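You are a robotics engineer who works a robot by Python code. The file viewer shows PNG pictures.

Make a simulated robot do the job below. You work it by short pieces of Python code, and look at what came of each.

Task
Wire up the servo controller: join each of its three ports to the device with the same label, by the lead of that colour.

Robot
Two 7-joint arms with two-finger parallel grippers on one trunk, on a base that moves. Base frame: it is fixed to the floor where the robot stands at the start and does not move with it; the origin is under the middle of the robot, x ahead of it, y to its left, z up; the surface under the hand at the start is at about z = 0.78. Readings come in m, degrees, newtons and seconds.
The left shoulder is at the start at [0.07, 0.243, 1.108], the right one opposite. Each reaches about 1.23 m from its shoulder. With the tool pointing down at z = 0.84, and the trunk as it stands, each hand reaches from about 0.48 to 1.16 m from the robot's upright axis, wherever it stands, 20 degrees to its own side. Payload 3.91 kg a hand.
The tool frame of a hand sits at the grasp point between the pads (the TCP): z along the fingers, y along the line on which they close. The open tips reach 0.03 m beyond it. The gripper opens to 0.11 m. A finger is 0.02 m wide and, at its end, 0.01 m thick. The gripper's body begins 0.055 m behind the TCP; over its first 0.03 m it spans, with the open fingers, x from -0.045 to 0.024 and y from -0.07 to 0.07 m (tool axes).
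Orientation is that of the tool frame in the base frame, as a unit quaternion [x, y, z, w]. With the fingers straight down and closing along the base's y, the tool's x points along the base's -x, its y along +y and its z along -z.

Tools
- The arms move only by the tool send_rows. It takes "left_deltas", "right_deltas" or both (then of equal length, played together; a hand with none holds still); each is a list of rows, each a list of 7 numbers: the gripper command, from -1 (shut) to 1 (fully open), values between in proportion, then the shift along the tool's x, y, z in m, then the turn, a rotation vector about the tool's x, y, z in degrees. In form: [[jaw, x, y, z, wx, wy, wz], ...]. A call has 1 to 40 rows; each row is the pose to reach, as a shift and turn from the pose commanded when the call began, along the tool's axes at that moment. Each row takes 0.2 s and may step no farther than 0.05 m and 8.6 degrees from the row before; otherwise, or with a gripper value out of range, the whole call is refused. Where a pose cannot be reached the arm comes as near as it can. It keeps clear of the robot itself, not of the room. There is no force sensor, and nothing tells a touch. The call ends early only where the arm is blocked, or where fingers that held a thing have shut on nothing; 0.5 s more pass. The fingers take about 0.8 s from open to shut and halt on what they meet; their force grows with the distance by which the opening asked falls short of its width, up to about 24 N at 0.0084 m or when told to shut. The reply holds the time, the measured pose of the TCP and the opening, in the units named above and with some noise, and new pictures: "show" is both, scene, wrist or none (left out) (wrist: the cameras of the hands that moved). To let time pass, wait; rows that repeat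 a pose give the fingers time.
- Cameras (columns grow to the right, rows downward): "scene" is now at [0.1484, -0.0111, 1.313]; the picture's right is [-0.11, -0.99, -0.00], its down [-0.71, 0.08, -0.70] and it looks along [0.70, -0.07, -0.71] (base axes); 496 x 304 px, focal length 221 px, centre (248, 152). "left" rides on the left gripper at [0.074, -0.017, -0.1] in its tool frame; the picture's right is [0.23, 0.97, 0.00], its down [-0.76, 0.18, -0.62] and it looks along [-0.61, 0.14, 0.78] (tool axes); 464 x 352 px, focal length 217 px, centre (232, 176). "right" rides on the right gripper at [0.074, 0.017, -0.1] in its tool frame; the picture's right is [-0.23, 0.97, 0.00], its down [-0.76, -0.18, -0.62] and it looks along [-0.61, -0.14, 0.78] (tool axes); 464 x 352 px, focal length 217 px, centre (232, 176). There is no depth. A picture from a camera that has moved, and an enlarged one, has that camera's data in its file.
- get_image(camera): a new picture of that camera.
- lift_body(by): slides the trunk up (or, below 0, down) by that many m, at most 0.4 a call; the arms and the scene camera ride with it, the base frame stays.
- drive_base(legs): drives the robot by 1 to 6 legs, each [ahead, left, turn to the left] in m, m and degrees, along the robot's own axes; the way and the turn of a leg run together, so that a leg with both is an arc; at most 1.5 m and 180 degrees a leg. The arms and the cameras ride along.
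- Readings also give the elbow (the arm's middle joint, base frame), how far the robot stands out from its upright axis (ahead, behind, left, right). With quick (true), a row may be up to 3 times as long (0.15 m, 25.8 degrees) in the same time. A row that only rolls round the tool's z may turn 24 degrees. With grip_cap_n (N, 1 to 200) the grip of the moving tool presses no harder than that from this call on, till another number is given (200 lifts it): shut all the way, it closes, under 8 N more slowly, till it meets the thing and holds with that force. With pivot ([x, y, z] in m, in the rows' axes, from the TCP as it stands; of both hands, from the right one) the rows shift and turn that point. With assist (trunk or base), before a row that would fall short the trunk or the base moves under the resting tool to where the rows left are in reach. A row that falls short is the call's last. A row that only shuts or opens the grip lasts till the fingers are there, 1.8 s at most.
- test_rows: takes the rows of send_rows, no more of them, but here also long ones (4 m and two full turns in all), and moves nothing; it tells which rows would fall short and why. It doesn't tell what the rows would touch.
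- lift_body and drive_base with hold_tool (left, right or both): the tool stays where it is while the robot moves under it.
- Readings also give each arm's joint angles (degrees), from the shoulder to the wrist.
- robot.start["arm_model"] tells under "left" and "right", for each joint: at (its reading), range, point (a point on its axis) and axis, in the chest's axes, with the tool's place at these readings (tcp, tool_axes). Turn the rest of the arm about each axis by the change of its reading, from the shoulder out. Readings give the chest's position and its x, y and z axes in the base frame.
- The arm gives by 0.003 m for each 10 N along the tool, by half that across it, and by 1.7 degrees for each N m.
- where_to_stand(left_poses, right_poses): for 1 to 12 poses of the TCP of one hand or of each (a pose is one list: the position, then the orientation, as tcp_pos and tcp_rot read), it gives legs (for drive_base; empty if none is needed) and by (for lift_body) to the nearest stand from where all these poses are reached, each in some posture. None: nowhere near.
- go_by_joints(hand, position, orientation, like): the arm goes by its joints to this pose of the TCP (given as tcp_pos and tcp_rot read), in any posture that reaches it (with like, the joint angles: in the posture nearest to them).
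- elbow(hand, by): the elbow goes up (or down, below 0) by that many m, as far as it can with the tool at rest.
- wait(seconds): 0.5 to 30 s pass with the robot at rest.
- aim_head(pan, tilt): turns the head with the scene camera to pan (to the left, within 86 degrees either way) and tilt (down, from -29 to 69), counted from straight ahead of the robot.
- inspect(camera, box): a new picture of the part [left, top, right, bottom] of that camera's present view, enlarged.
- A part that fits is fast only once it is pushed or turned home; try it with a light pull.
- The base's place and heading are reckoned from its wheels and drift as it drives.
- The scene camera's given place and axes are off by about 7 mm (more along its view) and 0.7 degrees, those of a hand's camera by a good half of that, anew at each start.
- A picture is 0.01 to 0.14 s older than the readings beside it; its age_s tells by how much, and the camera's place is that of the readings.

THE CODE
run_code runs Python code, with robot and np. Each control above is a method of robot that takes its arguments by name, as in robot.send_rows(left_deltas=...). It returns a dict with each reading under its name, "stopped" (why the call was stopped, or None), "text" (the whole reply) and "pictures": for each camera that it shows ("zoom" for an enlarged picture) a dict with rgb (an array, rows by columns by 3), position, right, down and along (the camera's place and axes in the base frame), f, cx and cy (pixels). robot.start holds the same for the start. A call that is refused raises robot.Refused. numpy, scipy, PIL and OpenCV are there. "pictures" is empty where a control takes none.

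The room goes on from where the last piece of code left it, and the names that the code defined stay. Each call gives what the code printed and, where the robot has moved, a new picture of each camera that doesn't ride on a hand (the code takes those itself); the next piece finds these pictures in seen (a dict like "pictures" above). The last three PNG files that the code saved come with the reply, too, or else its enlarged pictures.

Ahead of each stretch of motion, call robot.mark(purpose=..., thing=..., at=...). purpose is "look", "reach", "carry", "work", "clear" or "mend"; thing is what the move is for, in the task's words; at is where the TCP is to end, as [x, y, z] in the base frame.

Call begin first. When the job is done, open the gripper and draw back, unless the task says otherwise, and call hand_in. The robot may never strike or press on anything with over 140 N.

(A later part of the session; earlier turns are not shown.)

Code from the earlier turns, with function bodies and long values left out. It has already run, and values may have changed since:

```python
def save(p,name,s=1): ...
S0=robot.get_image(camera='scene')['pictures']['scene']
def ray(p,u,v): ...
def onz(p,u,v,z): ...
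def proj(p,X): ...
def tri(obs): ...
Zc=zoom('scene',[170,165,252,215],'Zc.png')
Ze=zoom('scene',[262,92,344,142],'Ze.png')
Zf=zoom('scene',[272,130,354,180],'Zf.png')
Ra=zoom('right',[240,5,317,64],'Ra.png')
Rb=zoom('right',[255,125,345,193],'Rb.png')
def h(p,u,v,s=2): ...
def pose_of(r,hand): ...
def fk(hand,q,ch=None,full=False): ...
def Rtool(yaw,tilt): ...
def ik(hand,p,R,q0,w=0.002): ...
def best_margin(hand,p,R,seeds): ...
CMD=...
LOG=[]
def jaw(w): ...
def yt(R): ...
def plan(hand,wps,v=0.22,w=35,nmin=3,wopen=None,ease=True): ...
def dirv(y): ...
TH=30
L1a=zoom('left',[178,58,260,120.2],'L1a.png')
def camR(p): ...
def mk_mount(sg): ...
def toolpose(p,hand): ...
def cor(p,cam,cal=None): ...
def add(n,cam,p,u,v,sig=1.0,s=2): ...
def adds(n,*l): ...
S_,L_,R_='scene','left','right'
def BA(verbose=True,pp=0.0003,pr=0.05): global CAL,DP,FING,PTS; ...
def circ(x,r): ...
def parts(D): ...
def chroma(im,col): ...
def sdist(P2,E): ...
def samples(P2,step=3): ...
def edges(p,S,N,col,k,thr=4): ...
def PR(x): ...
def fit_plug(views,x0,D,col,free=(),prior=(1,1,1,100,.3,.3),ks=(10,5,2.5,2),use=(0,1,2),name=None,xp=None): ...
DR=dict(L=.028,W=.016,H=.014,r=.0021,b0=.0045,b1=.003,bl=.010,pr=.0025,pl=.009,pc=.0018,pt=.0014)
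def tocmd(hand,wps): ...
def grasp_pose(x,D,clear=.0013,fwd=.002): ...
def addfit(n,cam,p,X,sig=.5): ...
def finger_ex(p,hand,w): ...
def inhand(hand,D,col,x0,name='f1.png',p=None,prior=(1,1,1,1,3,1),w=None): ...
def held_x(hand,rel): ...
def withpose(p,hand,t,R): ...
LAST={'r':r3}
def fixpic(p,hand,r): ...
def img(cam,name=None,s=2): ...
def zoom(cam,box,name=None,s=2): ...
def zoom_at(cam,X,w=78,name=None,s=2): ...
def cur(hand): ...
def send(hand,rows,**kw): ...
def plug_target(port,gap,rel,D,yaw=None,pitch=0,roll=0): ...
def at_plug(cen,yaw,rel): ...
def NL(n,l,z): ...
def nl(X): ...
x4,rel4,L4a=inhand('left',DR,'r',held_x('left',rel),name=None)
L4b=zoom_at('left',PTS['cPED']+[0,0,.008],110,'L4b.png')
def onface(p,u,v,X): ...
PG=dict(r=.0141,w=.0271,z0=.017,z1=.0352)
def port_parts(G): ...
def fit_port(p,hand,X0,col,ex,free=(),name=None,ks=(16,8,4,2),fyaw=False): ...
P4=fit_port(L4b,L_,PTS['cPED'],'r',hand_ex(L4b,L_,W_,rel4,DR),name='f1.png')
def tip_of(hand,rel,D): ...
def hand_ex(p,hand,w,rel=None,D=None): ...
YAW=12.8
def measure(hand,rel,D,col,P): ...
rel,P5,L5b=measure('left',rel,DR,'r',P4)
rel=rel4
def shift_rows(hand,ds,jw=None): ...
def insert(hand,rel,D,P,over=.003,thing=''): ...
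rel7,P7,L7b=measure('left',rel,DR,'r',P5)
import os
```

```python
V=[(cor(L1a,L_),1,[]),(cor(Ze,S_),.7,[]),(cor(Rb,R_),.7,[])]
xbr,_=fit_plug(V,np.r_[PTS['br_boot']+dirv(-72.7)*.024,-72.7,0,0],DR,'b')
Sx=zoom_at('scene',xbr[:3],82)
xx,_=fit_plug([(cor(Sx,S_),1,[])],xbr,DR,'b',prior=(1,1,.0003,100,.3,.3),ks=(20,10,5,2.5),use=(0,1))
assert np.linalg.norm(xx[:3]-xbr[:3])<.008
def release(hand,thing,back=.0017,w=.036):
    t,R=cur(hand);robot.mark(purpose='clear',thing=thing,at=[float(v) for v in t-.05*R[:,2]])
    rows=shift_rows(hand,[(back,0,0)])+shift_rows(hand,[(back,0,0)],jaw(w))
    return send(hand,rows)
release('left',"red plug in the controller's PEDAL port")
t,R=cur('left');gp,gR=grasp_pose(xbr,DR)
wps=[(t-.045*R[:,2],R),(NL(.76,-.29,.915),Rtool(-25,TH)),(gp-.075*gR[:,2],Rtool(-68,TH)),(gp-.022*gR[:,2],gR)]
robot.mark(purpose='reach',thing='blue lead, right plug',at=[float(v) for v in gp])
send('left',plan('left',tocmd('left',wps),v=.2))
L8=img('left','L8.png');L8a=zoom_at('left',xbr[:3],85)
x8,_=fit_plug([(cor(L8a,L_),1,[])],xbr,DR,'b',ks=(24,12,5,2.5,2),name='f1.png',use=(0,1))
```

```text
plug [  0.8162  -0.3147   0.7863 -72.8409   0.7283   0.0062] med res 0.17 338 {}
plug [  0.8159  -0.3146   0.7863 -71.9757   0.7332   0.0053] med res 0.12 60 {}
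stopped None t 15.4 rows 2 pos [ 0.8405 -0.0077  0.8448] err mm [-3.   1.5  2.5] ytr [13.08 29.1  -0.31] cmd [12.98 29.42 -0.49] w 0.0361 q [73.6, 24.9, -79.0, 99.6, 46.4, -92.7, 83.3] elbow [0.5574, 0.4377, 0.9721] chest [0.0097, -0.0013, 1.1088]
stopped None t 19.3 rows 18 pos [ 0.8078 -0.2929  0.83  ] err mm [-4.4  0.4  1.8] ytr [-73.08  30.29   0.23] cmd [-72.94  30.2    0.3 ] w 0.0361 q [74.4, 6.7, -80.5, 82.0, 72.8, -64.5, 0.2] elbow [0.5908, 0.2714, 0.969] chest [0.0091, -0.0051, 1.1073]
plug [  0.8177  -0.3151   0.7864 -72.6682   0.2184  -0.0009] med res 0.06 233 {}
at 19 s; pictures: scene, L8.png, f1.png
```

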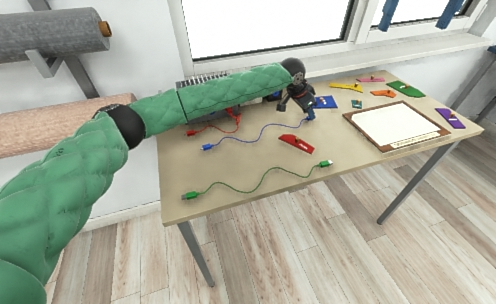

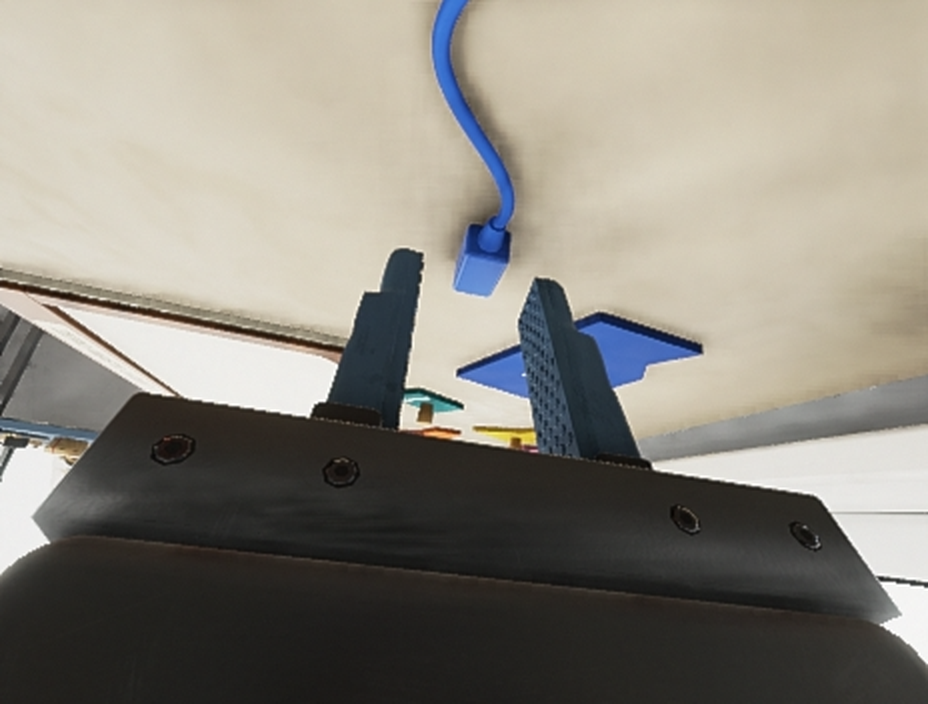

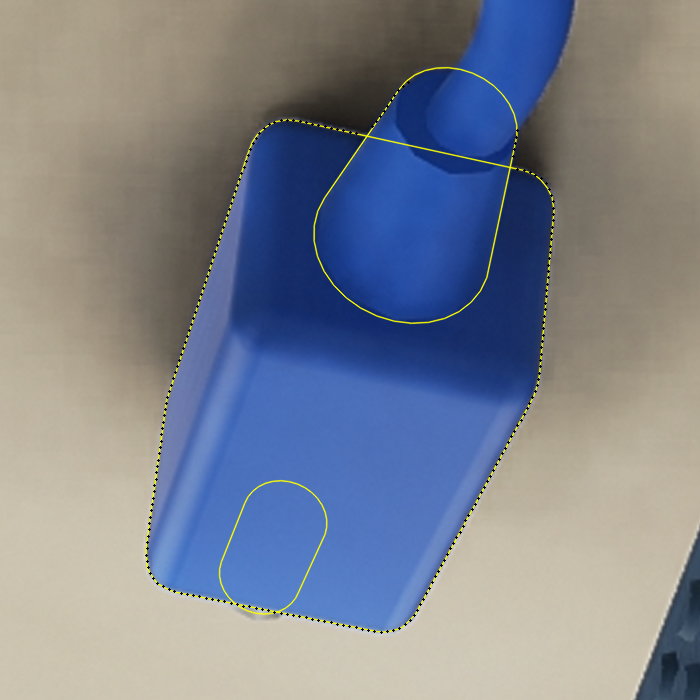

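```python
def grab(hand,x,D,col):
    gp,gR=grasp_pose(x,D,clear=.0012)
    rows=plan(hand,tocmd(hand,[(gp,gR)]),v=.06,wopen=D['W']+.016);rows+=[[-1]+rows[-1][1:]]
    send(hand,rows);t,R=cur(hand);print('off',(t-gp)*1000)
    q=R.T@(x[:3]-t);q[1]=0
    return inhand(hand,D,col,held_x(hand,(q,R.T@PR(x))))
x9,rel,_=grab('left',x8,DR,'b')
```

```text
stopped None t 20.9 rows 4 pos [ 0.8148 -0.3024  0.81  ] err mm [-3.4  0.7  0.3] ytr [-72.41  29.98   0.26] cmd [-72.52  29.91   0.08] w 0.0149 q [73.5, 5.4, -80.9, 79.6, 72.1, -63.7, -0.3] elbow [0.5923, 0.2569, 0.9596] chest [0.009, -0.005, 1.1073]
off [ 0.9955  0.3118 -1.5832]
plug [  0.8191  -0.3156   0.7846 -72.0772  -0.0271   0.3132] med res 0.16 163 {}
 in tool [ 0.6435 -0.0485 28.933 ] rel ypr [ 0.34 -0.04  0.05] tip [-19.2834   0.086   40.4178]
at 21 s; pictures: scene, f1.png
```

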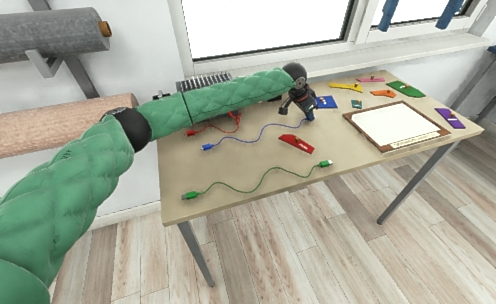

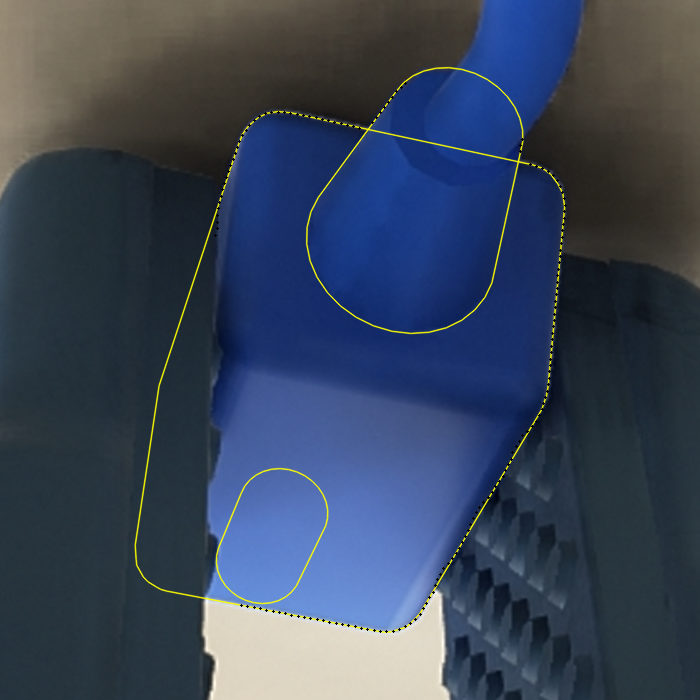

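```python
DR['pl']=.0095
def measure(hand,rel,D,col,P,show=True):
    w=LAST['r'][hand+'_width']
    x,rel,_=inhand(hand,D,col,held_x(hand,rel),name='f2.png' if show else None)
    p=zoom_at(hand,P+[0,0,.008],125)
    P=fit_port(p,hand,P,col,hand_ex(p,hand,w,rel,D),name='f1.png',ks=(20,12,8,4,2))
    print('TIP-PORT mm (n,l,z)',(nl(tip_of(hand,rel,D)-P)*1000).round(2))
    return rel,P,p
P=NL(.8835,-.4095,.8185);print(P,PTS['dSYN'],nl(x9))
wps=[at_plug(x9[:3]+[.002,.006,.03],-68,rel),at_plug(NL(.775,-.44,.835),-20,rel),plug_target(P,.035,rel,DR),plug_target(P,.008,rel,DR)]
rows=plan('left',tocmd('left',wps),v=.12)
print(robot.test_rows(left_deltas=rows)['text'])
robot.mark(purpose='carry',thing="blue lead's plug to the SYNC device",at=[float(v) for v in plug_target(P,0,rel,DR)[0]])
send('left',rows);rel0=rel
L10=img('left','L10.png')
rel,P10,_=measure('left',rel,DR,'b',P)
```

```text
[ 0.9523 -0.2036  0.8185] [ 0.9538 -0.2036  0.8184] [ 0.7288 -0.4893  0.7846]
every row is in reach
stopped None t 25.0 rows 18 pos [ 0.9079 -0.2136  0.8462] err mm [-3.4  0.6  2.6] ytr [12.4  30.1   0.12] cmd [12.35 29.77  0.  ] w 0.015 q [77.2, 1.9, -81.1, 73.1, 45.1, -89.4, 81.2] elbow [0.6008, 0.2261, 0.9888] chest [0.0092, -0.0053, 1.1075]
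plug [ 0.9212 -0.2108  0.821  12.306  -0.0256  0.2635] med res 0.26 162 {}
 in tool [ 0.8913 -0.1612 28.5802] rel ypr [-0.09  0.07  0.15] tip [-19.4454  -0.1985  40.3559]
port nl [ 886.27 -407.9   818.23] [12.8  0.  -0. ] [] res 0.05 [30, 113]
TIP-PORT mm (n,l,z) [-11.2   -1.94   2.8 ]
at 25 s; pictures: scene, L10.png, f2.png, f1.png
```

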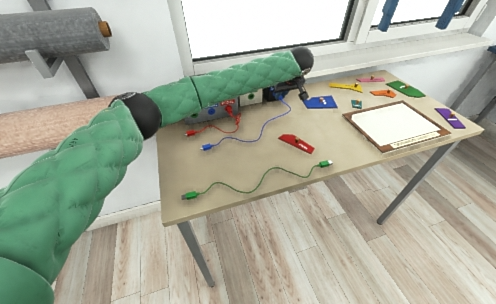

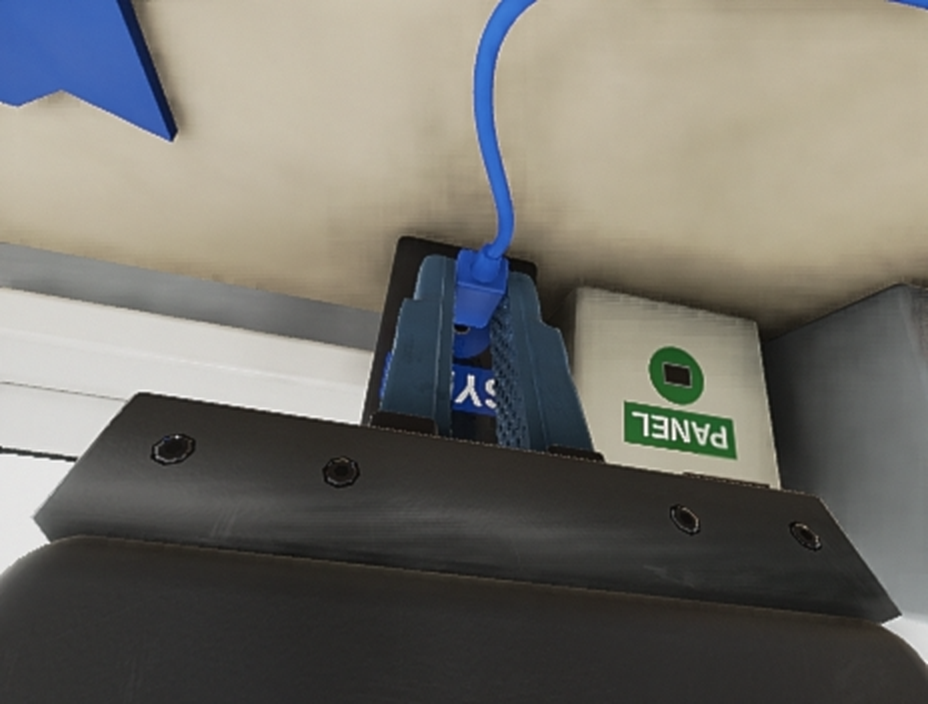

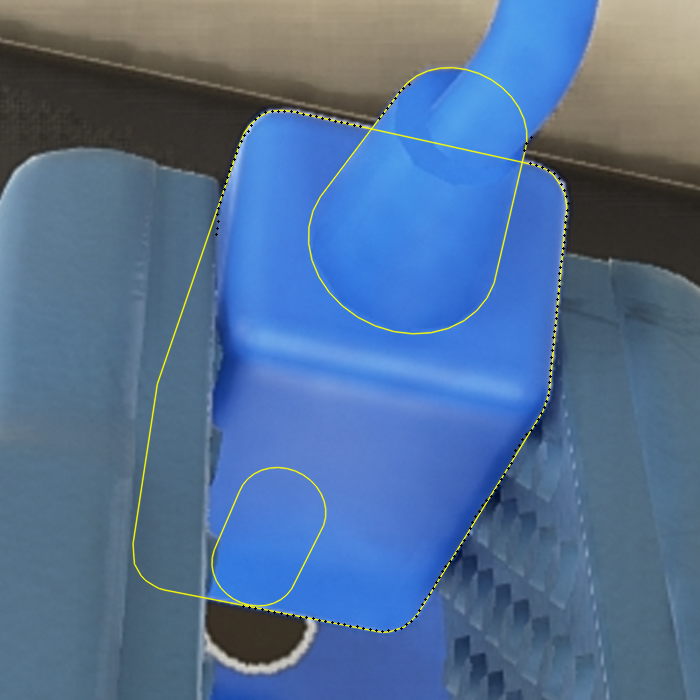

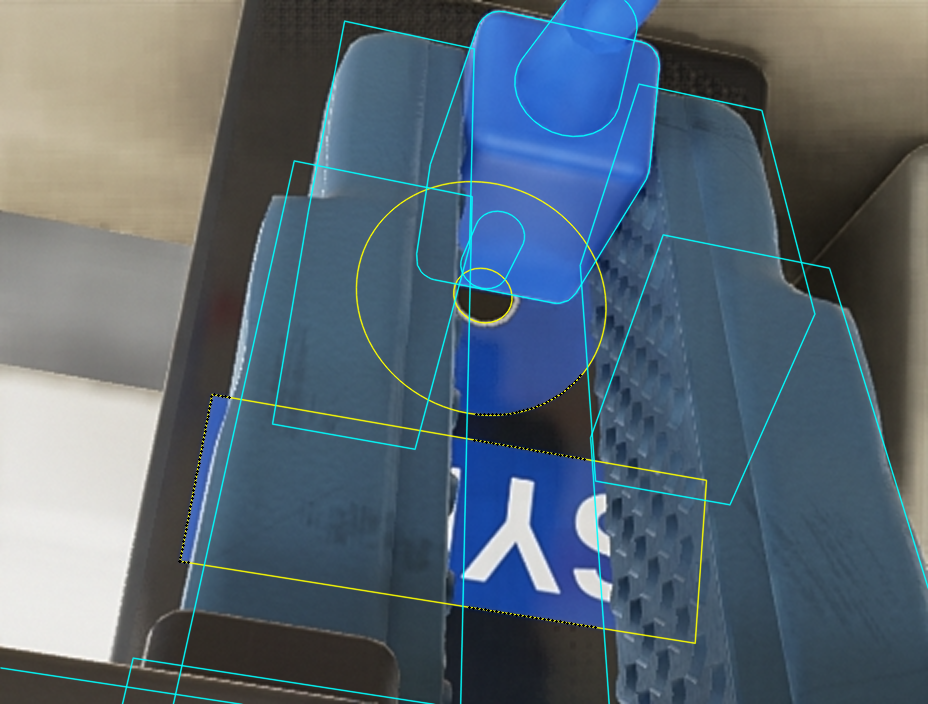

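```python
L10d=zoom_at('left',PTS['dPAN']+[0,0,.01],100)
PdPAN=fit_port(L10d,L_,PTS['dPAN'],'g',hand_ex(L10d,L_,.015),fyaw=True)
send('left',plan('left',tocmd('left',[plug_target(P10,.0035,rel,DR)]),v=.03,nmin=2))
rel,P11,_=measure('left',rel,DR,'b',P10,False)
e=nl(tip_of('left',rel,DR)-P11)
if np.hypot(e[1],e[2])<.0014:
    insert('left',rel,DR,P11,thing='push the blue plug home in the SYNC device')
    rel_,P12,_=measure('left',rel,DR,'b',P11)
```

```text
port nl [ 896.12 -302.88  818.22] [12.73 -0.04  0.01] [] res 0.18 [205, 354]
stopped None t 26.0 rows 3 pos [ 0.9152 -0.2112  0.8438] err mm [-3.3 -0.4  3. ] ytr [12.78 29.84 -0.2 ] cmd [12.85 29.74 -0.26] w 0.015 q [77.0, 1.9, -80.8, 72.2, 45.1, -88.9, 80.9] elbow [0.5998, 0.2214, 0.9943] chest [0.0092, -0.0053, 1.1075]
plug [ 0.9285 -0.2084  0.8185 12.8403  0.2033  0.0238] med res 0.22 164 {}
 in tool [ 0.8162 -0.13   28.6774] rel ypr [0.06 0.04 0.22] tip [-19.5264  -0.107   40.4429]
port nl [ 886.29 -409.4   818.89] [12.8  0.  -0. ] [] res 0.05 [32, 129]
TIP-PORT mm (n,l,z) [-3.57  0.48 -0.46]
stopped None t 27.5 rows 7 pos [ 0.9284 -0.2077  0.8448] err mm [-5.9  0.   3.5] ytr [12.78 29.48 -0.16] cmd [12.85 29.74 -0.26] w 0.015 q [77.1, 1.4, -80.4, 69.8, 45.5, -88.0, 79.2] elbow [0.6011, 0.2177, 0.9942] chest [0.008, -0.0056, 1.1074]
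plug [ 0.9415 -0.2049  0.8195 12.8938  0.487   0.1438] med res 0.17 163 {}
 in tool [ 0.8435 -0.1318 28.5977] rel ypr [ 0.11 -0.03  0.3 ] tip [-19.5147  -0.0858  40.3362]
port nl [ 887.16 -408.39  818.97] [12.8   0.   -0.02] [] res 0.05 [27, 132]
TIP-PORT mm (n,l,z) [8.99 0.   0.32]
at 28 s; pictures: scene, f2.png, f1.png
```

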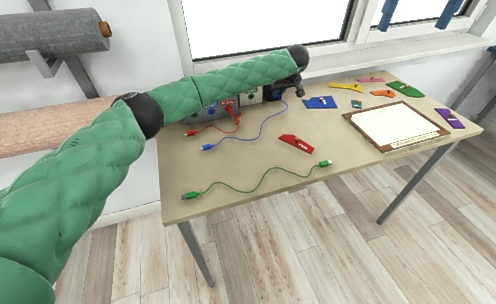

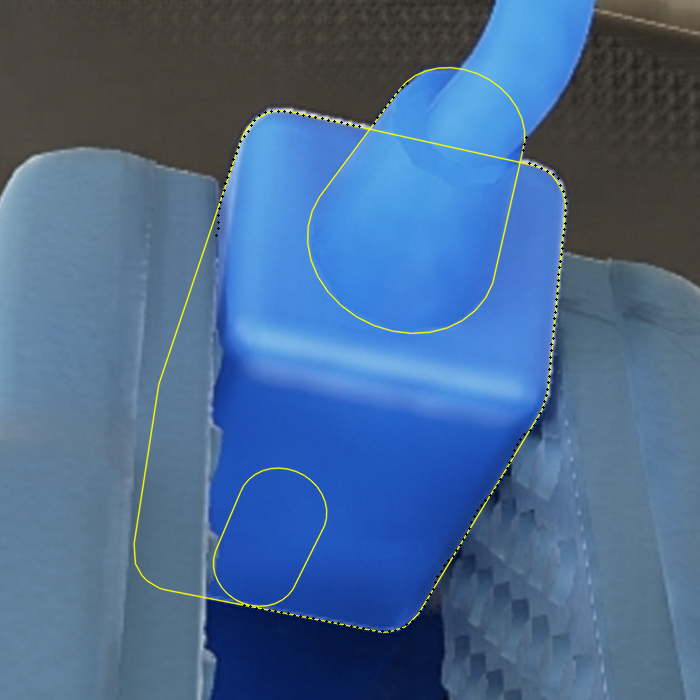

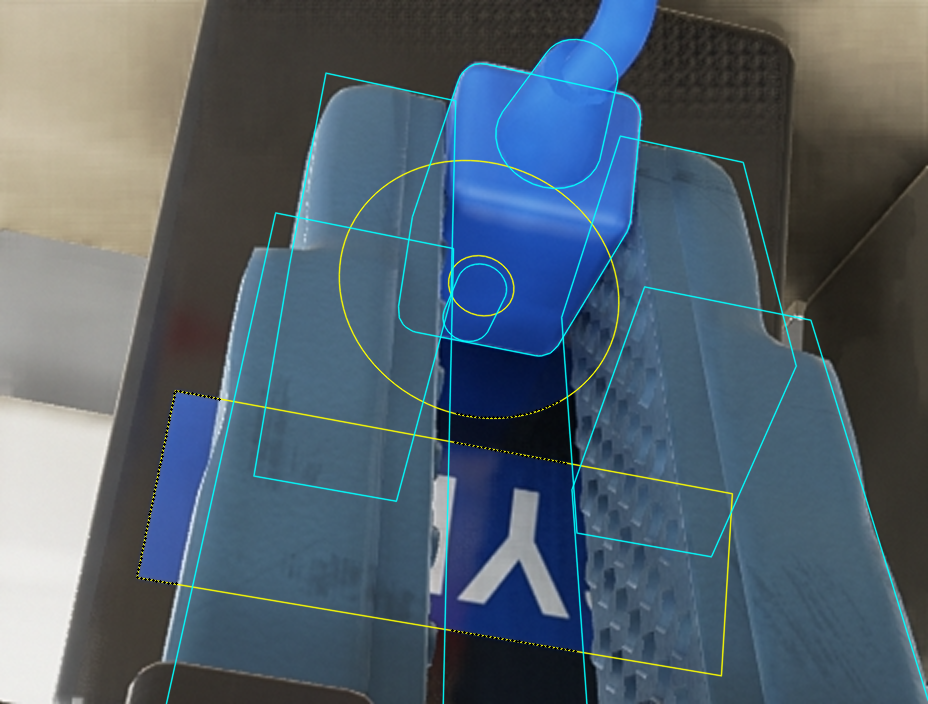

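```python
def pull(hand,d,thing):
    t0=cur(hand)[0]
    robot.mark(purpose='work',thing=thing,at=[float(v) for v in t0])
    send(hand,shift_rows(hand,[(-d*.55,0,0),(-d,0,0),(-d,0,0)]));m=nl(cur(hand)[0]-t0)*1000;print('moved mm',m.round(2));return m
pull('left',.0048,'light pull on the blue plug')
rel_,P13,_=measure('left',rel,DR,'b',P11,False)
Sg=zoom('scene',[170,70,350,180.3],'Sg.png')
Sg2=zoom('scene',[272,130,354,180])
```

```text
stopped None t 28.2 rows 3 pos [ 0.9281 -0.2076  0.8444] err mm [-1.5  1.2  3.1] ytr [12.86 30.05 -0.36] cmd [12.85 29.74 -0.26] w 0.015 q [77.0, 1.6, -80.5, 70.4, 44.8, -87.9, 79.7] elbow [0.5997, 0.2214, 0.9918] chest [0.0097, -0.0052, 1.1071]
moved mm [-0.27  0.16 -0.4 ]
plug [ 0.9415 -0.2048  0.8192 13.0015 -0.1313  0.0172] med res 0.2 164 {}
 in tool [ 0.7799 -0.1203 28.7078] rel ypr [ 0.14 -0.09  0.38] tip [-19.5895  -0.0619  40.4267]
port nl [ 887.12 -408.31  818.91] [12.8   0.   -0.08] [] res 0.05 [27, 131]
TIP-PORT mm (n,l,z) [9.12 0.07 0.31]
at 28 s; pictures: scene, f1.png, Sg.png
```

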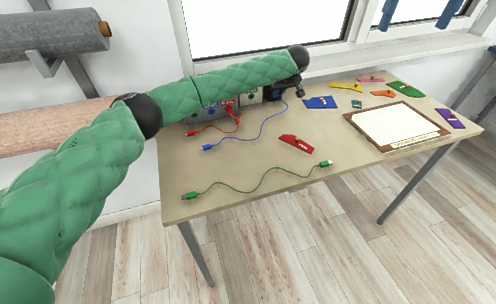

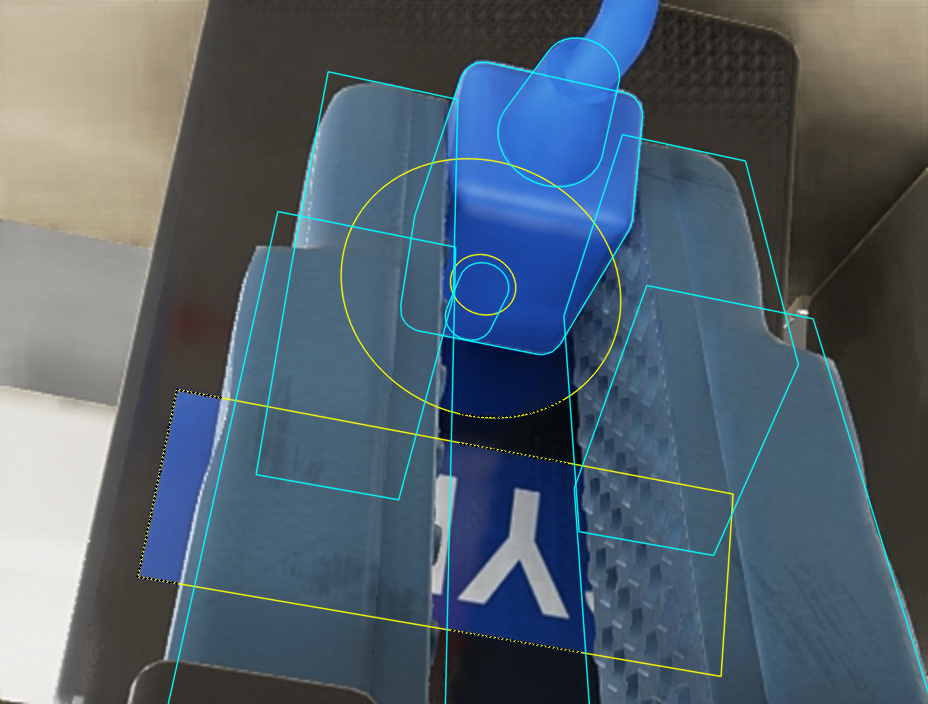

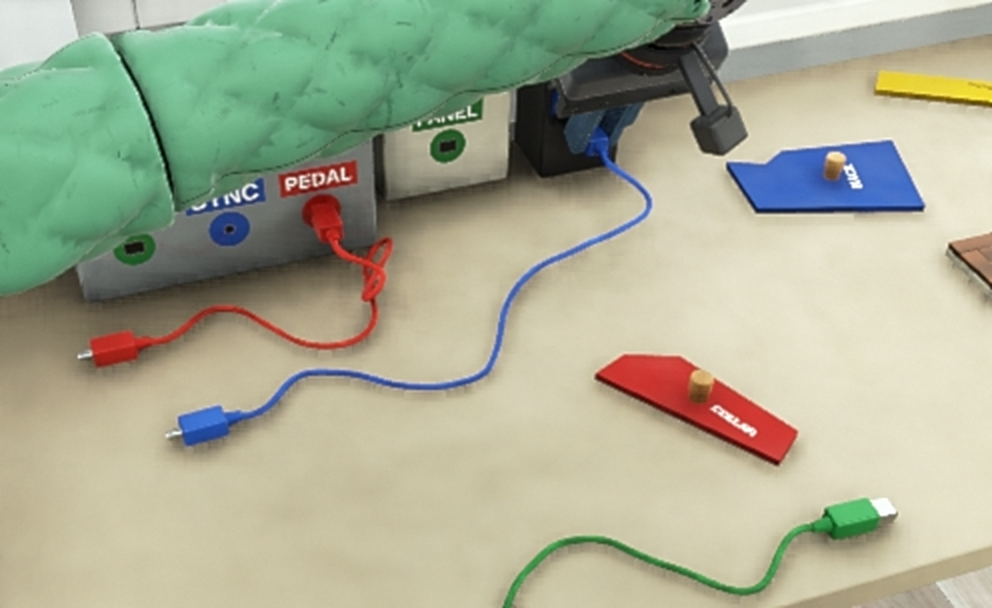

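```python
DG=dict(L=.030,W=.020,H=.014,r=.0021,b0=.0045,b1=.003,bl=.010,pw=.012,ph=.008,pl=.012,pc=.002,pt=.001)
V=[(cor(Ra,R_),1,[]),(cor(Zf,S_),1,[])]
xgr,DG1=fit_plug(V,np.r_[PTS['gr_boot']+dirv(-80)*.025,-80,0,0],DG,'g',free=['L','W','H','pw','ph','pl'],name='f1.png',ks=(10,5,3,2.5,2.5,2))
b=onz(cor(Zc,S_),371/2,345/2,xgr[2])
xgl,_=fit_plug([(cor(Zc,S_),1,[])],np.r_[b+dirv(100)*.025,100,0,0],DG1,'g',prior=(1,1,.0003,100,.3,.3),name='f2.png')
t,R=cur('left');gp,gR=grasp_pose(xgr+[0,0,.0015,0,0,0],DG1)
wps=[(t-.05*R[:,2],R),(NL(.70,-.39,.92),Rtool(-30,TH)),(gp-.085*gR[:,2]+[.015,0,0],Rtool(-74,TH)),(gp-.025*gR[:,2],gR)]
rows=plan('left',tocmd('left',wps),v=.2);print(len(rows),robot.test_rows(left_deltas=rows)['text'])
pts=[(371,345),(410,338),(450,308),(490,268),(530,230),(560,216),(595,212),(640,222),(720,256),(800,305),(860,324),(930,334),(990,327)]
A=np.array([onz(cor(Zc,S_),u/2,v/2,.781) for u,v in pts])
pts=[(0,467),(60,456),(110,465),(180,493),(260,522),(350,560),(410,572),(450,555),(475,510),(495,468),(520,440),(558,433)]
B=np.array([onz(cor(Zf,S_),u/2,v/2,.781) for u,v in pts])
M=np.array([onz(cor(S0,S_),u/2,v/2,.781) for u,v in [(515,375),(525,358),(535,345)]])
C_=np.r_[A,M,B];print(np.array([nl(x) for x in C_]).round(3)[:,:2].tolist(),np.linalg.norm(np.diff(C_,axis=0),axis=1).sum())
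print([nl(onz(cor(Zf,S_),u/2,v/2,.783)).round(3) for u,v in [(80,95),(143,53),(267,58),(525,222),(484,288),(310,150)]])
```

```text
plug [  0.5821  -0.2894   0.7836 -79.6772  -0.0036  -0.0005] med res 0.16 270 {'L': np.float64(27.16), 'W': np.float64(16.09), 'H': np.float64(13.95), 'pw': np.float64(11.89), 'ph': np.float64(8.24), 'pl': np.float64(11.47)}
plug [ 0.5085  0.1175  0.7836 99.9803  0.0008 -0.002 ] med res 0.22 122 {}
19 every row is in reach
[[0.522, -0.022], [0.521, -0.031], [0.526, -0.042], [0.535, -0.053], [0.543, -0.064], [0.544, -0.072], [0.543, -0.08], [0.536, -0.09], [0.52, -0.106], [0.501, -0.12], [0.491, -0.132], [0.483, -0.146], [0.481, -0.16], [0.49, -0.181], [0.514, -0.205], [0.532, -0.229], [0.542, -0.248], [0.541, -0.264], [0.534, -0.275], [0.52, -0.288], [0.504, -0.303], [0.486, -0.319], [0.478, -0.331], [0.48, -0.343], [0.491, -0.356], [0.501, -0.368], [0.507, -0.379], [0.506, -0.389]] 0.45375739310116
[array([ 0.664, -0.325,  0.783]), array([ 0.675, -0.35 ,  0.783]), array([ 0.661, -0.384,  0.783]), array([ 0.576, -0.42 ,  0.783]), array([ 0.557, -0.396,  0.783]), array([ 0.621, -0.377,  0.783])]
at 28 s; pictures: scene, f1.png, f2.png
```

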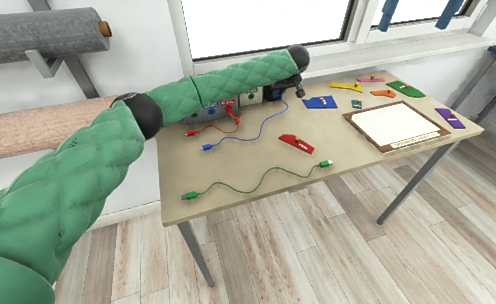

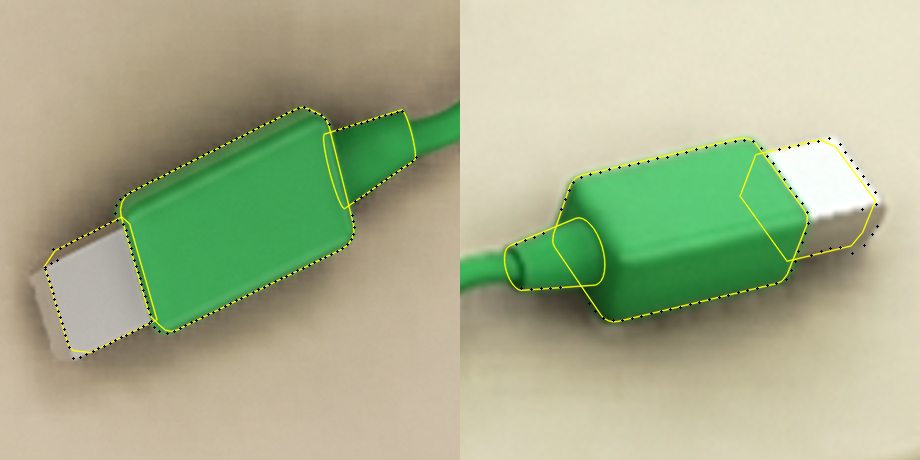

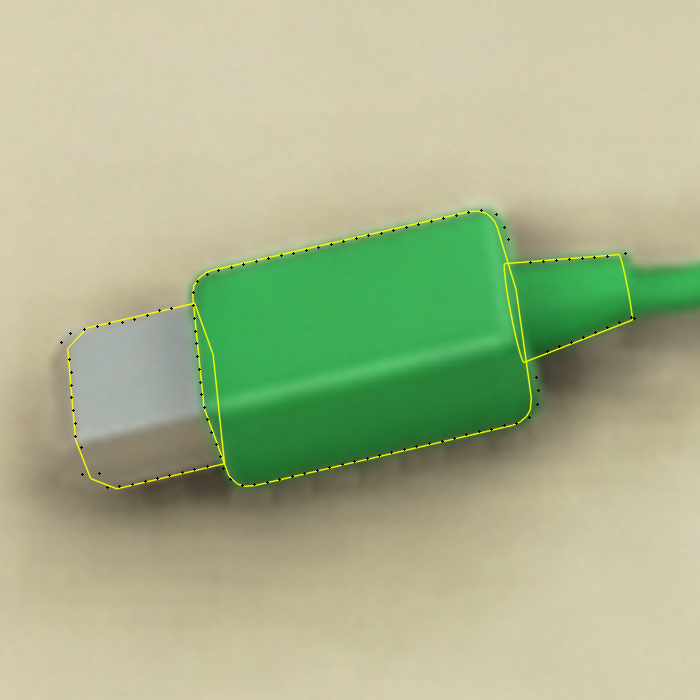

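```python
DG=dict(L=.028,W=.016,H=.014,r=.0021,b0=.0045,b1=.003,bl=.010,pw=.012,ph=.008,pl=.013,pc=.002,pt=.001)
for c,y in (([.52,.11,.786],125),([.53,.10,.786],140),([.55,.09,.786],155)):
    R=Rtool(y,30);print(best_margin('right',np.array(c)-0.028*R[:,2],R,[np.array([70,10,-70,90,70,-70,0.])]))
for n in ('dPED','cSYN','cPAN'):
    R=Rtool(YAW,30);print(n,best_margin('right',PTS[n]-dirv(YAW)*.014-0.028*R[:,2],R,[np.array([70,10,-70,90,70,-70,0.])]))
```

```text
[(array([ 69.,  29., -83., 119.,  91., -72., -39.]), np.float64(0.0), array([ 0.53, -0.48,  0.94]))]
[(array([ 75.,  28., -88., 115., 100., -73., -57.]), np.float64(0.0), array([ 0.55, -0.47,  0.98]))]
[(array([ 83.,  26., -97., 110., 110., -74., -76.]), np.float64(0.0), array([ 0.57, -0.45,  1.04]))]
dPED [(array([ 83.,   8., -92.,  87.,  55., -76.,  71.]), np.float64(0.0), array([ 0.61, -0.28,  1.04]))]
cSYN [(array([ 83.,  25., -93., 100.,  55., -73.,  68.]), np.float64(0.0), array([ 0.57, -0.44,  1.05]))]
cPAN [(array([ 81.,  19., -89.,  98.,  53., -77.,  70.]), np.float64(0.0), array([ 0.59, -0.39,  1.02]))]
at 28 s; pictures: none, as the robot has not moved
```

```python
release('left',"blue plug in the SYNC device")
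t,R=cur('left');gp,gR=grasp_pose(xgr+[0,0,.0015,0,0,0],DG)
wps=[(t-.05*R[:,2],R),(NL(.70,-.39,.92),Rtool(-30,TH)),(gp-.085*gR[:,2]+[.015,0,0],Rtool(-74,TH)),(gp-.025*gR[:,2],gR)]
robot.mark(purpose='reach',thing='green lead, right plug',at=[float(v) for v in gp])
send('left',plan('left',tocmd('left',wps),v=.2))
L14=img('left','L14.png');L14a=zoom_at('left',xgr[:3],85)
x14,_=fit_plug([(cor(L14a,L_),1,[])],xgr,DG,'g',ks=(30,24,12,5,2.5,2),name='f1.png',use=(0,1))
```

```text
stopped None t 28.9 rows 2 pos [ 0.9287 -0.2074  0.8433] err mm [-2.5  1.   2. ] ytr [12.92 29.49 -0.08] cmd [12.85 29.74 -0.26] w 0.0358 q [77.0, 1.6, -80.4, 70.1, 45.2, -88.1, 79.3] elbow [0.5997, 0.2214, 0.9918] chest [0.0095, -0.0051, 1.107]
stopped None t 33.2 rows 19 pos [ 0.5779 -0.2646  0.8335] err mm [-2.1  0.8  3.5] ytr [-79.59  30.04  -0.02] cmd [-79.75  30.17   0.26] w 0.0358 q [72.5, 13.1, -84.8, 112.5, 64.5, -68.8, 19.2] elbow [0.5787, 0.3292, 0.9454] chest [0.0087, -0.0037, 1.1063]
plug [  0.5825  -0.2909   0.7853 -79.6863   0.0271  -0.0225] med res 0.09 232 {}
at 33 s; pictures: scene, L14.png, f1.png
```

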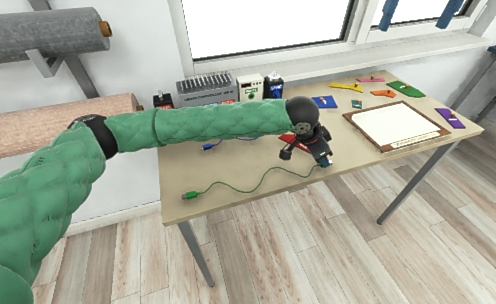

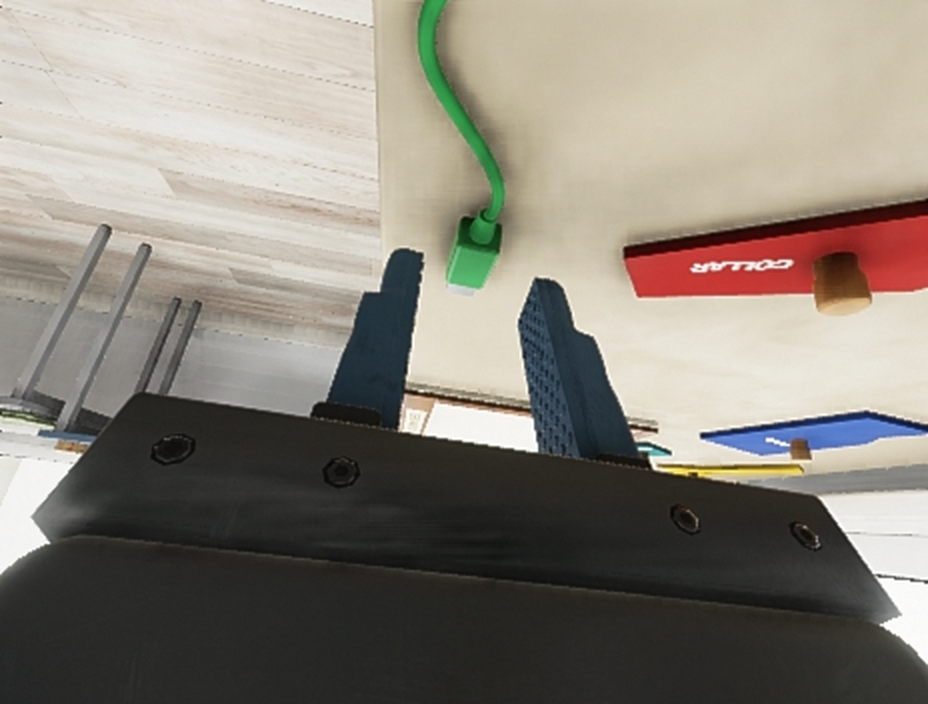

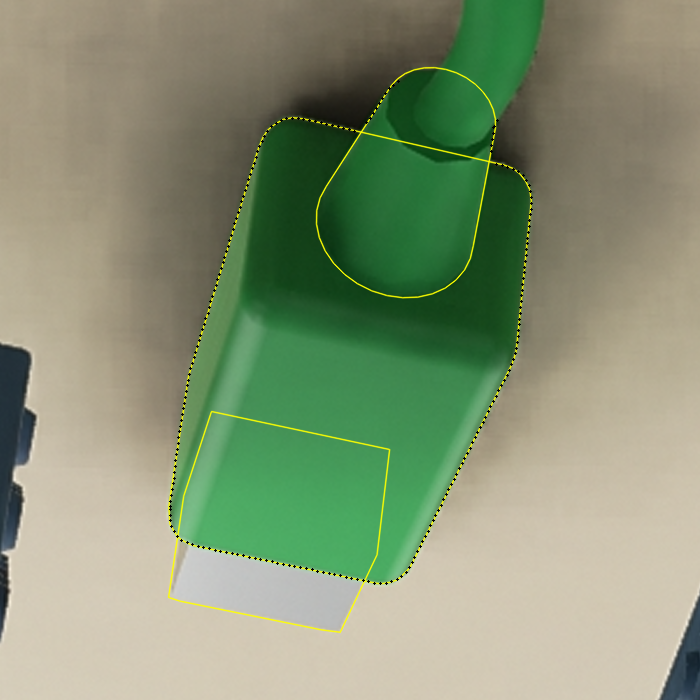

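```python
x15,rel,_=grab('left',x14+[0,0,.0005,0,0,0],DG,'g')
```

```text
stopped None t 34.9 rows 5 pos [ 0.5778 -0.2782  0.8123] err mm [-4.5  0.7  4.8] ytr [-80.1   30.05   0.28] cmd [-79.85  30.12   0.28] w 0.0152 q [71.2, 11.9, -85.9, 110.4, 63.0, -67.6, 18.1] elbow [0.5797, 0.3171, 0.9357] chest [0.0084, -0.0037, 1.1063]
off [-2.4224 -0.0727  1.3002]
plug [  0.5801  -0.2909   0.7873 -79.6931   0.2447   0.2216] med res 0.18 164 {}
 in tool [ 1.3427 -0.0876 28.1329] rel ypr [ 0.4   0.3  -0.06] tip [-21.9692   0.1023  41.7533]
at 35 s; pictures: scene, f1.png
```

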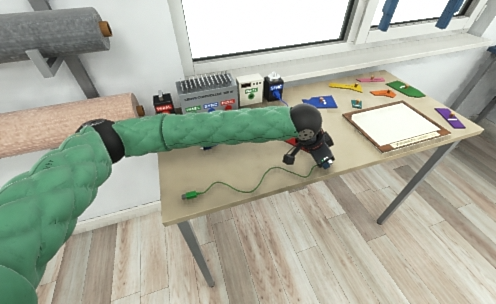

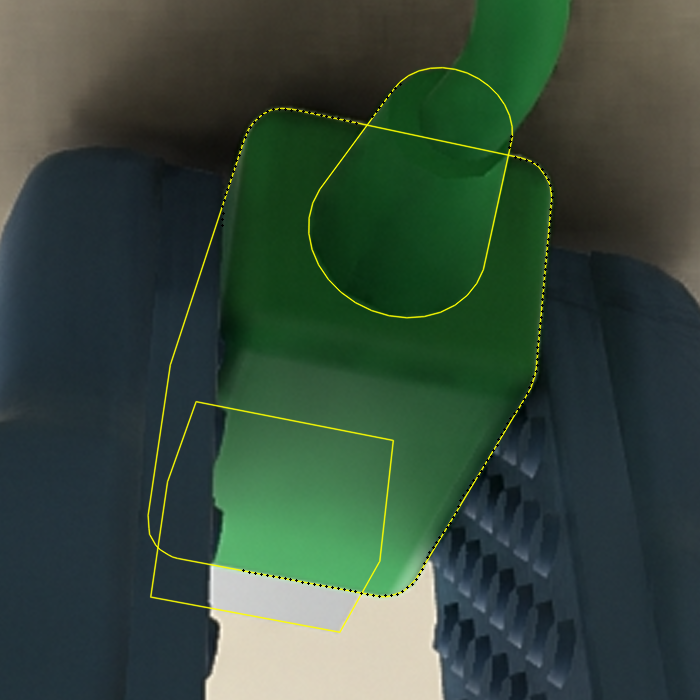

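```python
print('ctrl edge',onface(cor(L4b,L_),85/2,200/2,P4),onface(cor(L4b,L_),10/2,560/2,P4), nl(P4),nl(PdPAN))
rr_=[l[2] for l in LOG if abs(l[2]['time']-28.2)<.05][0];t,R=pose_of(rr_,'left')
for u,v,x in [(549,85,.02),(728,45,.02),(563,112,.024),(718,82,.024),(712,22,.02)]:
    o,d=ray(cor(Sg,S_),u/2,v/2);o=R.T@(o-t);d=R.T@d;print(o+d*(x-o[0])/d[0])
t,R=toolpose(L14,'left')
for u,v in [(0,585),(60,540),(880,625),(928,680)]:
    o,d=ray(cor(L14,L_),u/2,v/2);o=R.T@(o-t);d=R.T@d;print(o+d*(.022-o[0])/d[0])
P=PdPAN.copy()
wps=[at_plug(x15[:3]+[.002,.012,.045],-76,rel),at_plug(NL(.60,-.305,.885),-35,rel),at_plug(NL(.74,-.303,.868),8,rel),plug_target(P+[0,0,.004],.04,rel,DG),plug_target(P,.012,rel,DG)]
rows=plan('left',tocmd('left',wps),v=.14)
print(len(rows),robot.test_rows(left_deltas=rows)['text'])
```

```text
ctrl edge [  0.     -40.3241  -0.4702] [ -0.     -39.4119  37.6018] [ 0.8457 -0.1948  0.8181] [ 0.8961 -0.3029  0.8182]
[ 0.02    0.0699 -0.0935]
[ 0.02   -0.0539 -0.1018]
[ 0.024   0.053  -0.0619]
[ 0.024  -0.0616 -0.0621]
[ 0.02   -0.0294 -0.1335]
[ 0.022  -0.0535 -0.0795]
[ 0.022  -0.0514 -0.0748]
[ 0.022   0.0504 -0.0746]
[ 0.022   0.0523 -0.0808]
21 every row is in reach
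at 35 s; pictures: scene
```

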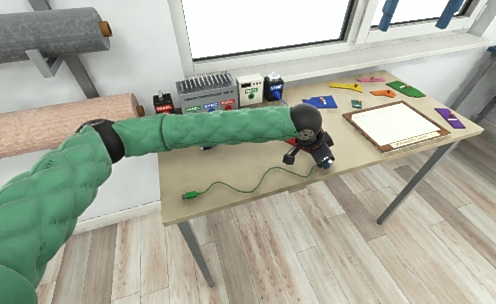

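```python
robot.mark(purpose='carry',thing="green lead's plug to the PANEL device",at=[float(v) for v in plug_target(P,0,rel,DG)[0]])
send('left',rows);rel0=rel
L16=img('left','L16.png')
rel,P16,_=measure('left',rel,DG,'g',P)
```

```text
stopped None t 39.5 rows 21 pos [ 0.8912 -0.1079  0.8438] err mm [-3.5  1.   5.4] ytr [12.59 30.33 -0.08] cmd [12.65 30.29 -0.01] w 0.0152 q [74.9, 13.3, -79.4, 85.9, 44.3, -91.2, 81.3] elbow [0.5881, 0.33, 0.9722] chest [0.0104, -0.0043, 1.1059]
plug [ 0.904  -0.1051  0.8188 12.4791 -0.0006 -0.1365] med res 0.15 166 {}
 in tool [ 1.3231 -0.0564 28.2143] rel ypr [-0.11  0.33 -0.06] tip [-21.9817  -0.11    41.8483]
port nl [ 897.23 -303.98  819.73] [12.8   0.   -0.04] [] res 0.18 [49, 129]
TIP-PORT mm (n,l,z) [-11.98   1.02  -0.95]
at 40 s; pictures: scene, L16.png, f2.png, f1.png
```

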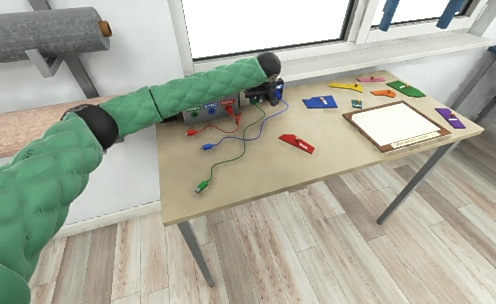

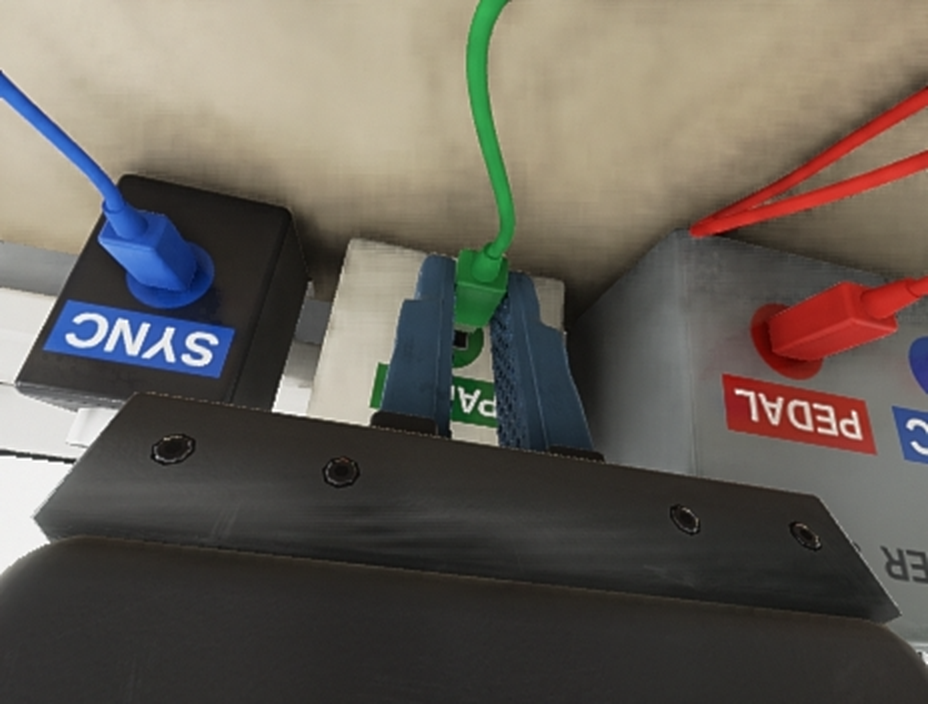

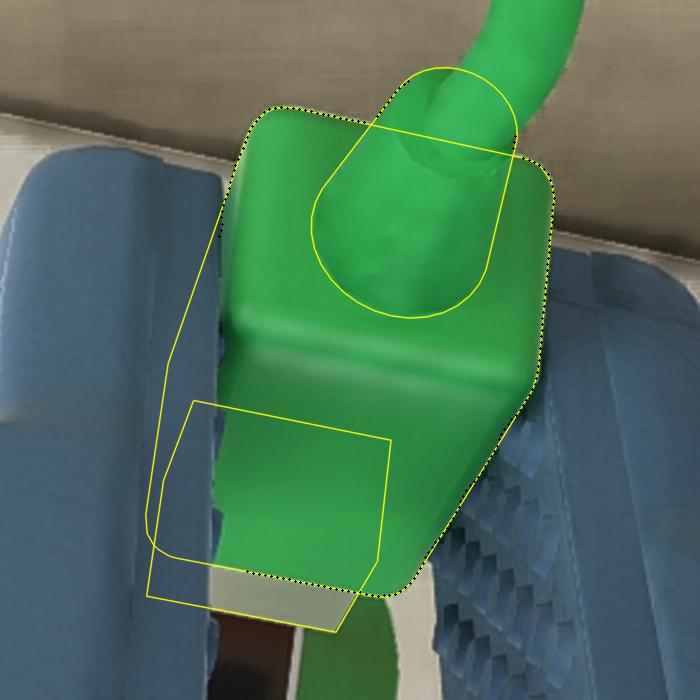

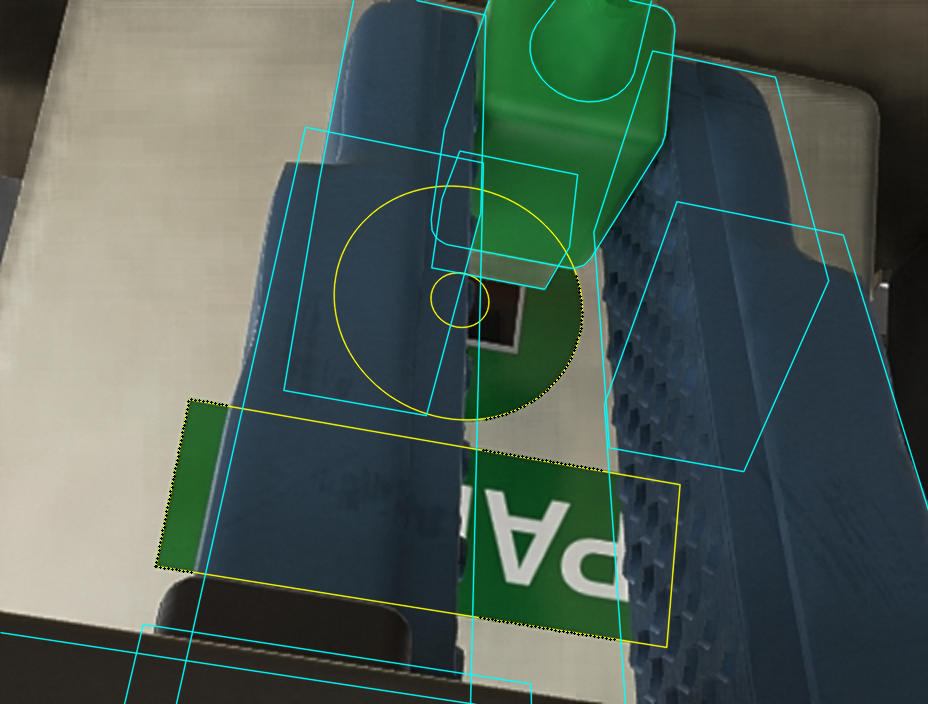

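```python
def seated(cam,P,D,col,name=None,w=110):
    p=zoom_at(cam,P-dirv(YAW)*.008+[0,0,.01],w)
    x0=np.r_[P-dirv(YAW)*D['L']/2,YAW,0,0];pc=cor(p,cam)
    ex=[proj(pc,Q@PR(x0).T+x0[:3]) for Q in parts(D)]
    hx=hand_ex(p,cam,LAST['r'][cam+'_width']) if cam!='scene' else []
    Pp=fit_port(p,cam,P,col,ex+hx,ks=(20,12,8,4,2))
    x0[:3]+=Pp-P
    disc=proj(pc,port_parts(PG)[0]@PR(x0).T+Pp)
    x,_=fit_plug([(pc,1,[disc]+hx)],x0,D,col,prior=(.01,.01,.0005,2,2,2),ks=(8,5,2.5,2),use=(0,1),name=name)
    print('shoulder-port mm',(nl(x[:3]+PR(x)[:,0]*D['L']/2-Pp)*1000).round(2));return p
a=seated('left',P7,DR,'r');b=seated('left',P13,DR,'b');save(np.concatenate([a['rgb'],b['rgb']],1),'seat.png',1.5)
send('left',plan('left',tocmd('left',[plug_target(P16,.0035,rel,DG)]),v=.03,nmin=2))
rel,P17,_=measure('left',rel,DG,'g',P16,False)
e=nl(tip_of('left',rel,DG)-P17)
if max(abs(e[1]),abs(e[2]))<.001:
    insert('left',rel,DG,P17,thing='push the green plug home in the PANEL device')
    rel_,P18,_=measure('left',rel,DG,'g',P17)
```

```text
port nl [ 847.   -194.09  819.66] [12.88  0.13 -0.1 ] [] res 0.16 [172, 291]
plug [ 0.855  -0.0053  0.8199 13.899   0.2378 -0.043 ] med res 0.09 214 {}
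shoulder-port mm [-0.45 -0.2   0.23]
port nl [ 887.41 -409.12  819.87] [12.81  0.01 -0.08] [] res 0.07 [181, 388]
plug [ 0.9411 -0.2049  0.8206 12.4439  0.0317 -0.0904] med res 0.09 126 {}
shoulder-port mm [-1.12  0.74  0.72]
stopped None t 40.6 rows 3 pos [ 0.8998 -0.1084  0.8419] err mm [-3.5 -0.1  2.5] ytr [12.62 30.34  0.03] cmd [12.97 30.29  0.13] w 0.0152 q [74.9, 12.9, -79.2, 84.5, 44.2, -90.6, 80.4] elbow [0.5898, 0.3284, 0.9735] chest [0.0104, -0.0043, 1.1059]
plug [ 0.9128 -0.1055  0.8167 12.4571 -0.3553 -0.0345] med res 0.16 165 {}
 in tool [ 1.1686 -0.0093 28.4598] rel ypr [-0.17 -0.01 -0.06] tip [-22.2173  -0.0872  41.9541]
port nl [ 895.88 -304.51  819.16] [12.8 -0.   0. ] [] res 0.07 [30, 121]
TIP-PORT mm (n,l,z) [-2.09 -0.75 -2.25]
at 41 s; pictures: scene, seat.png, f1.png
```

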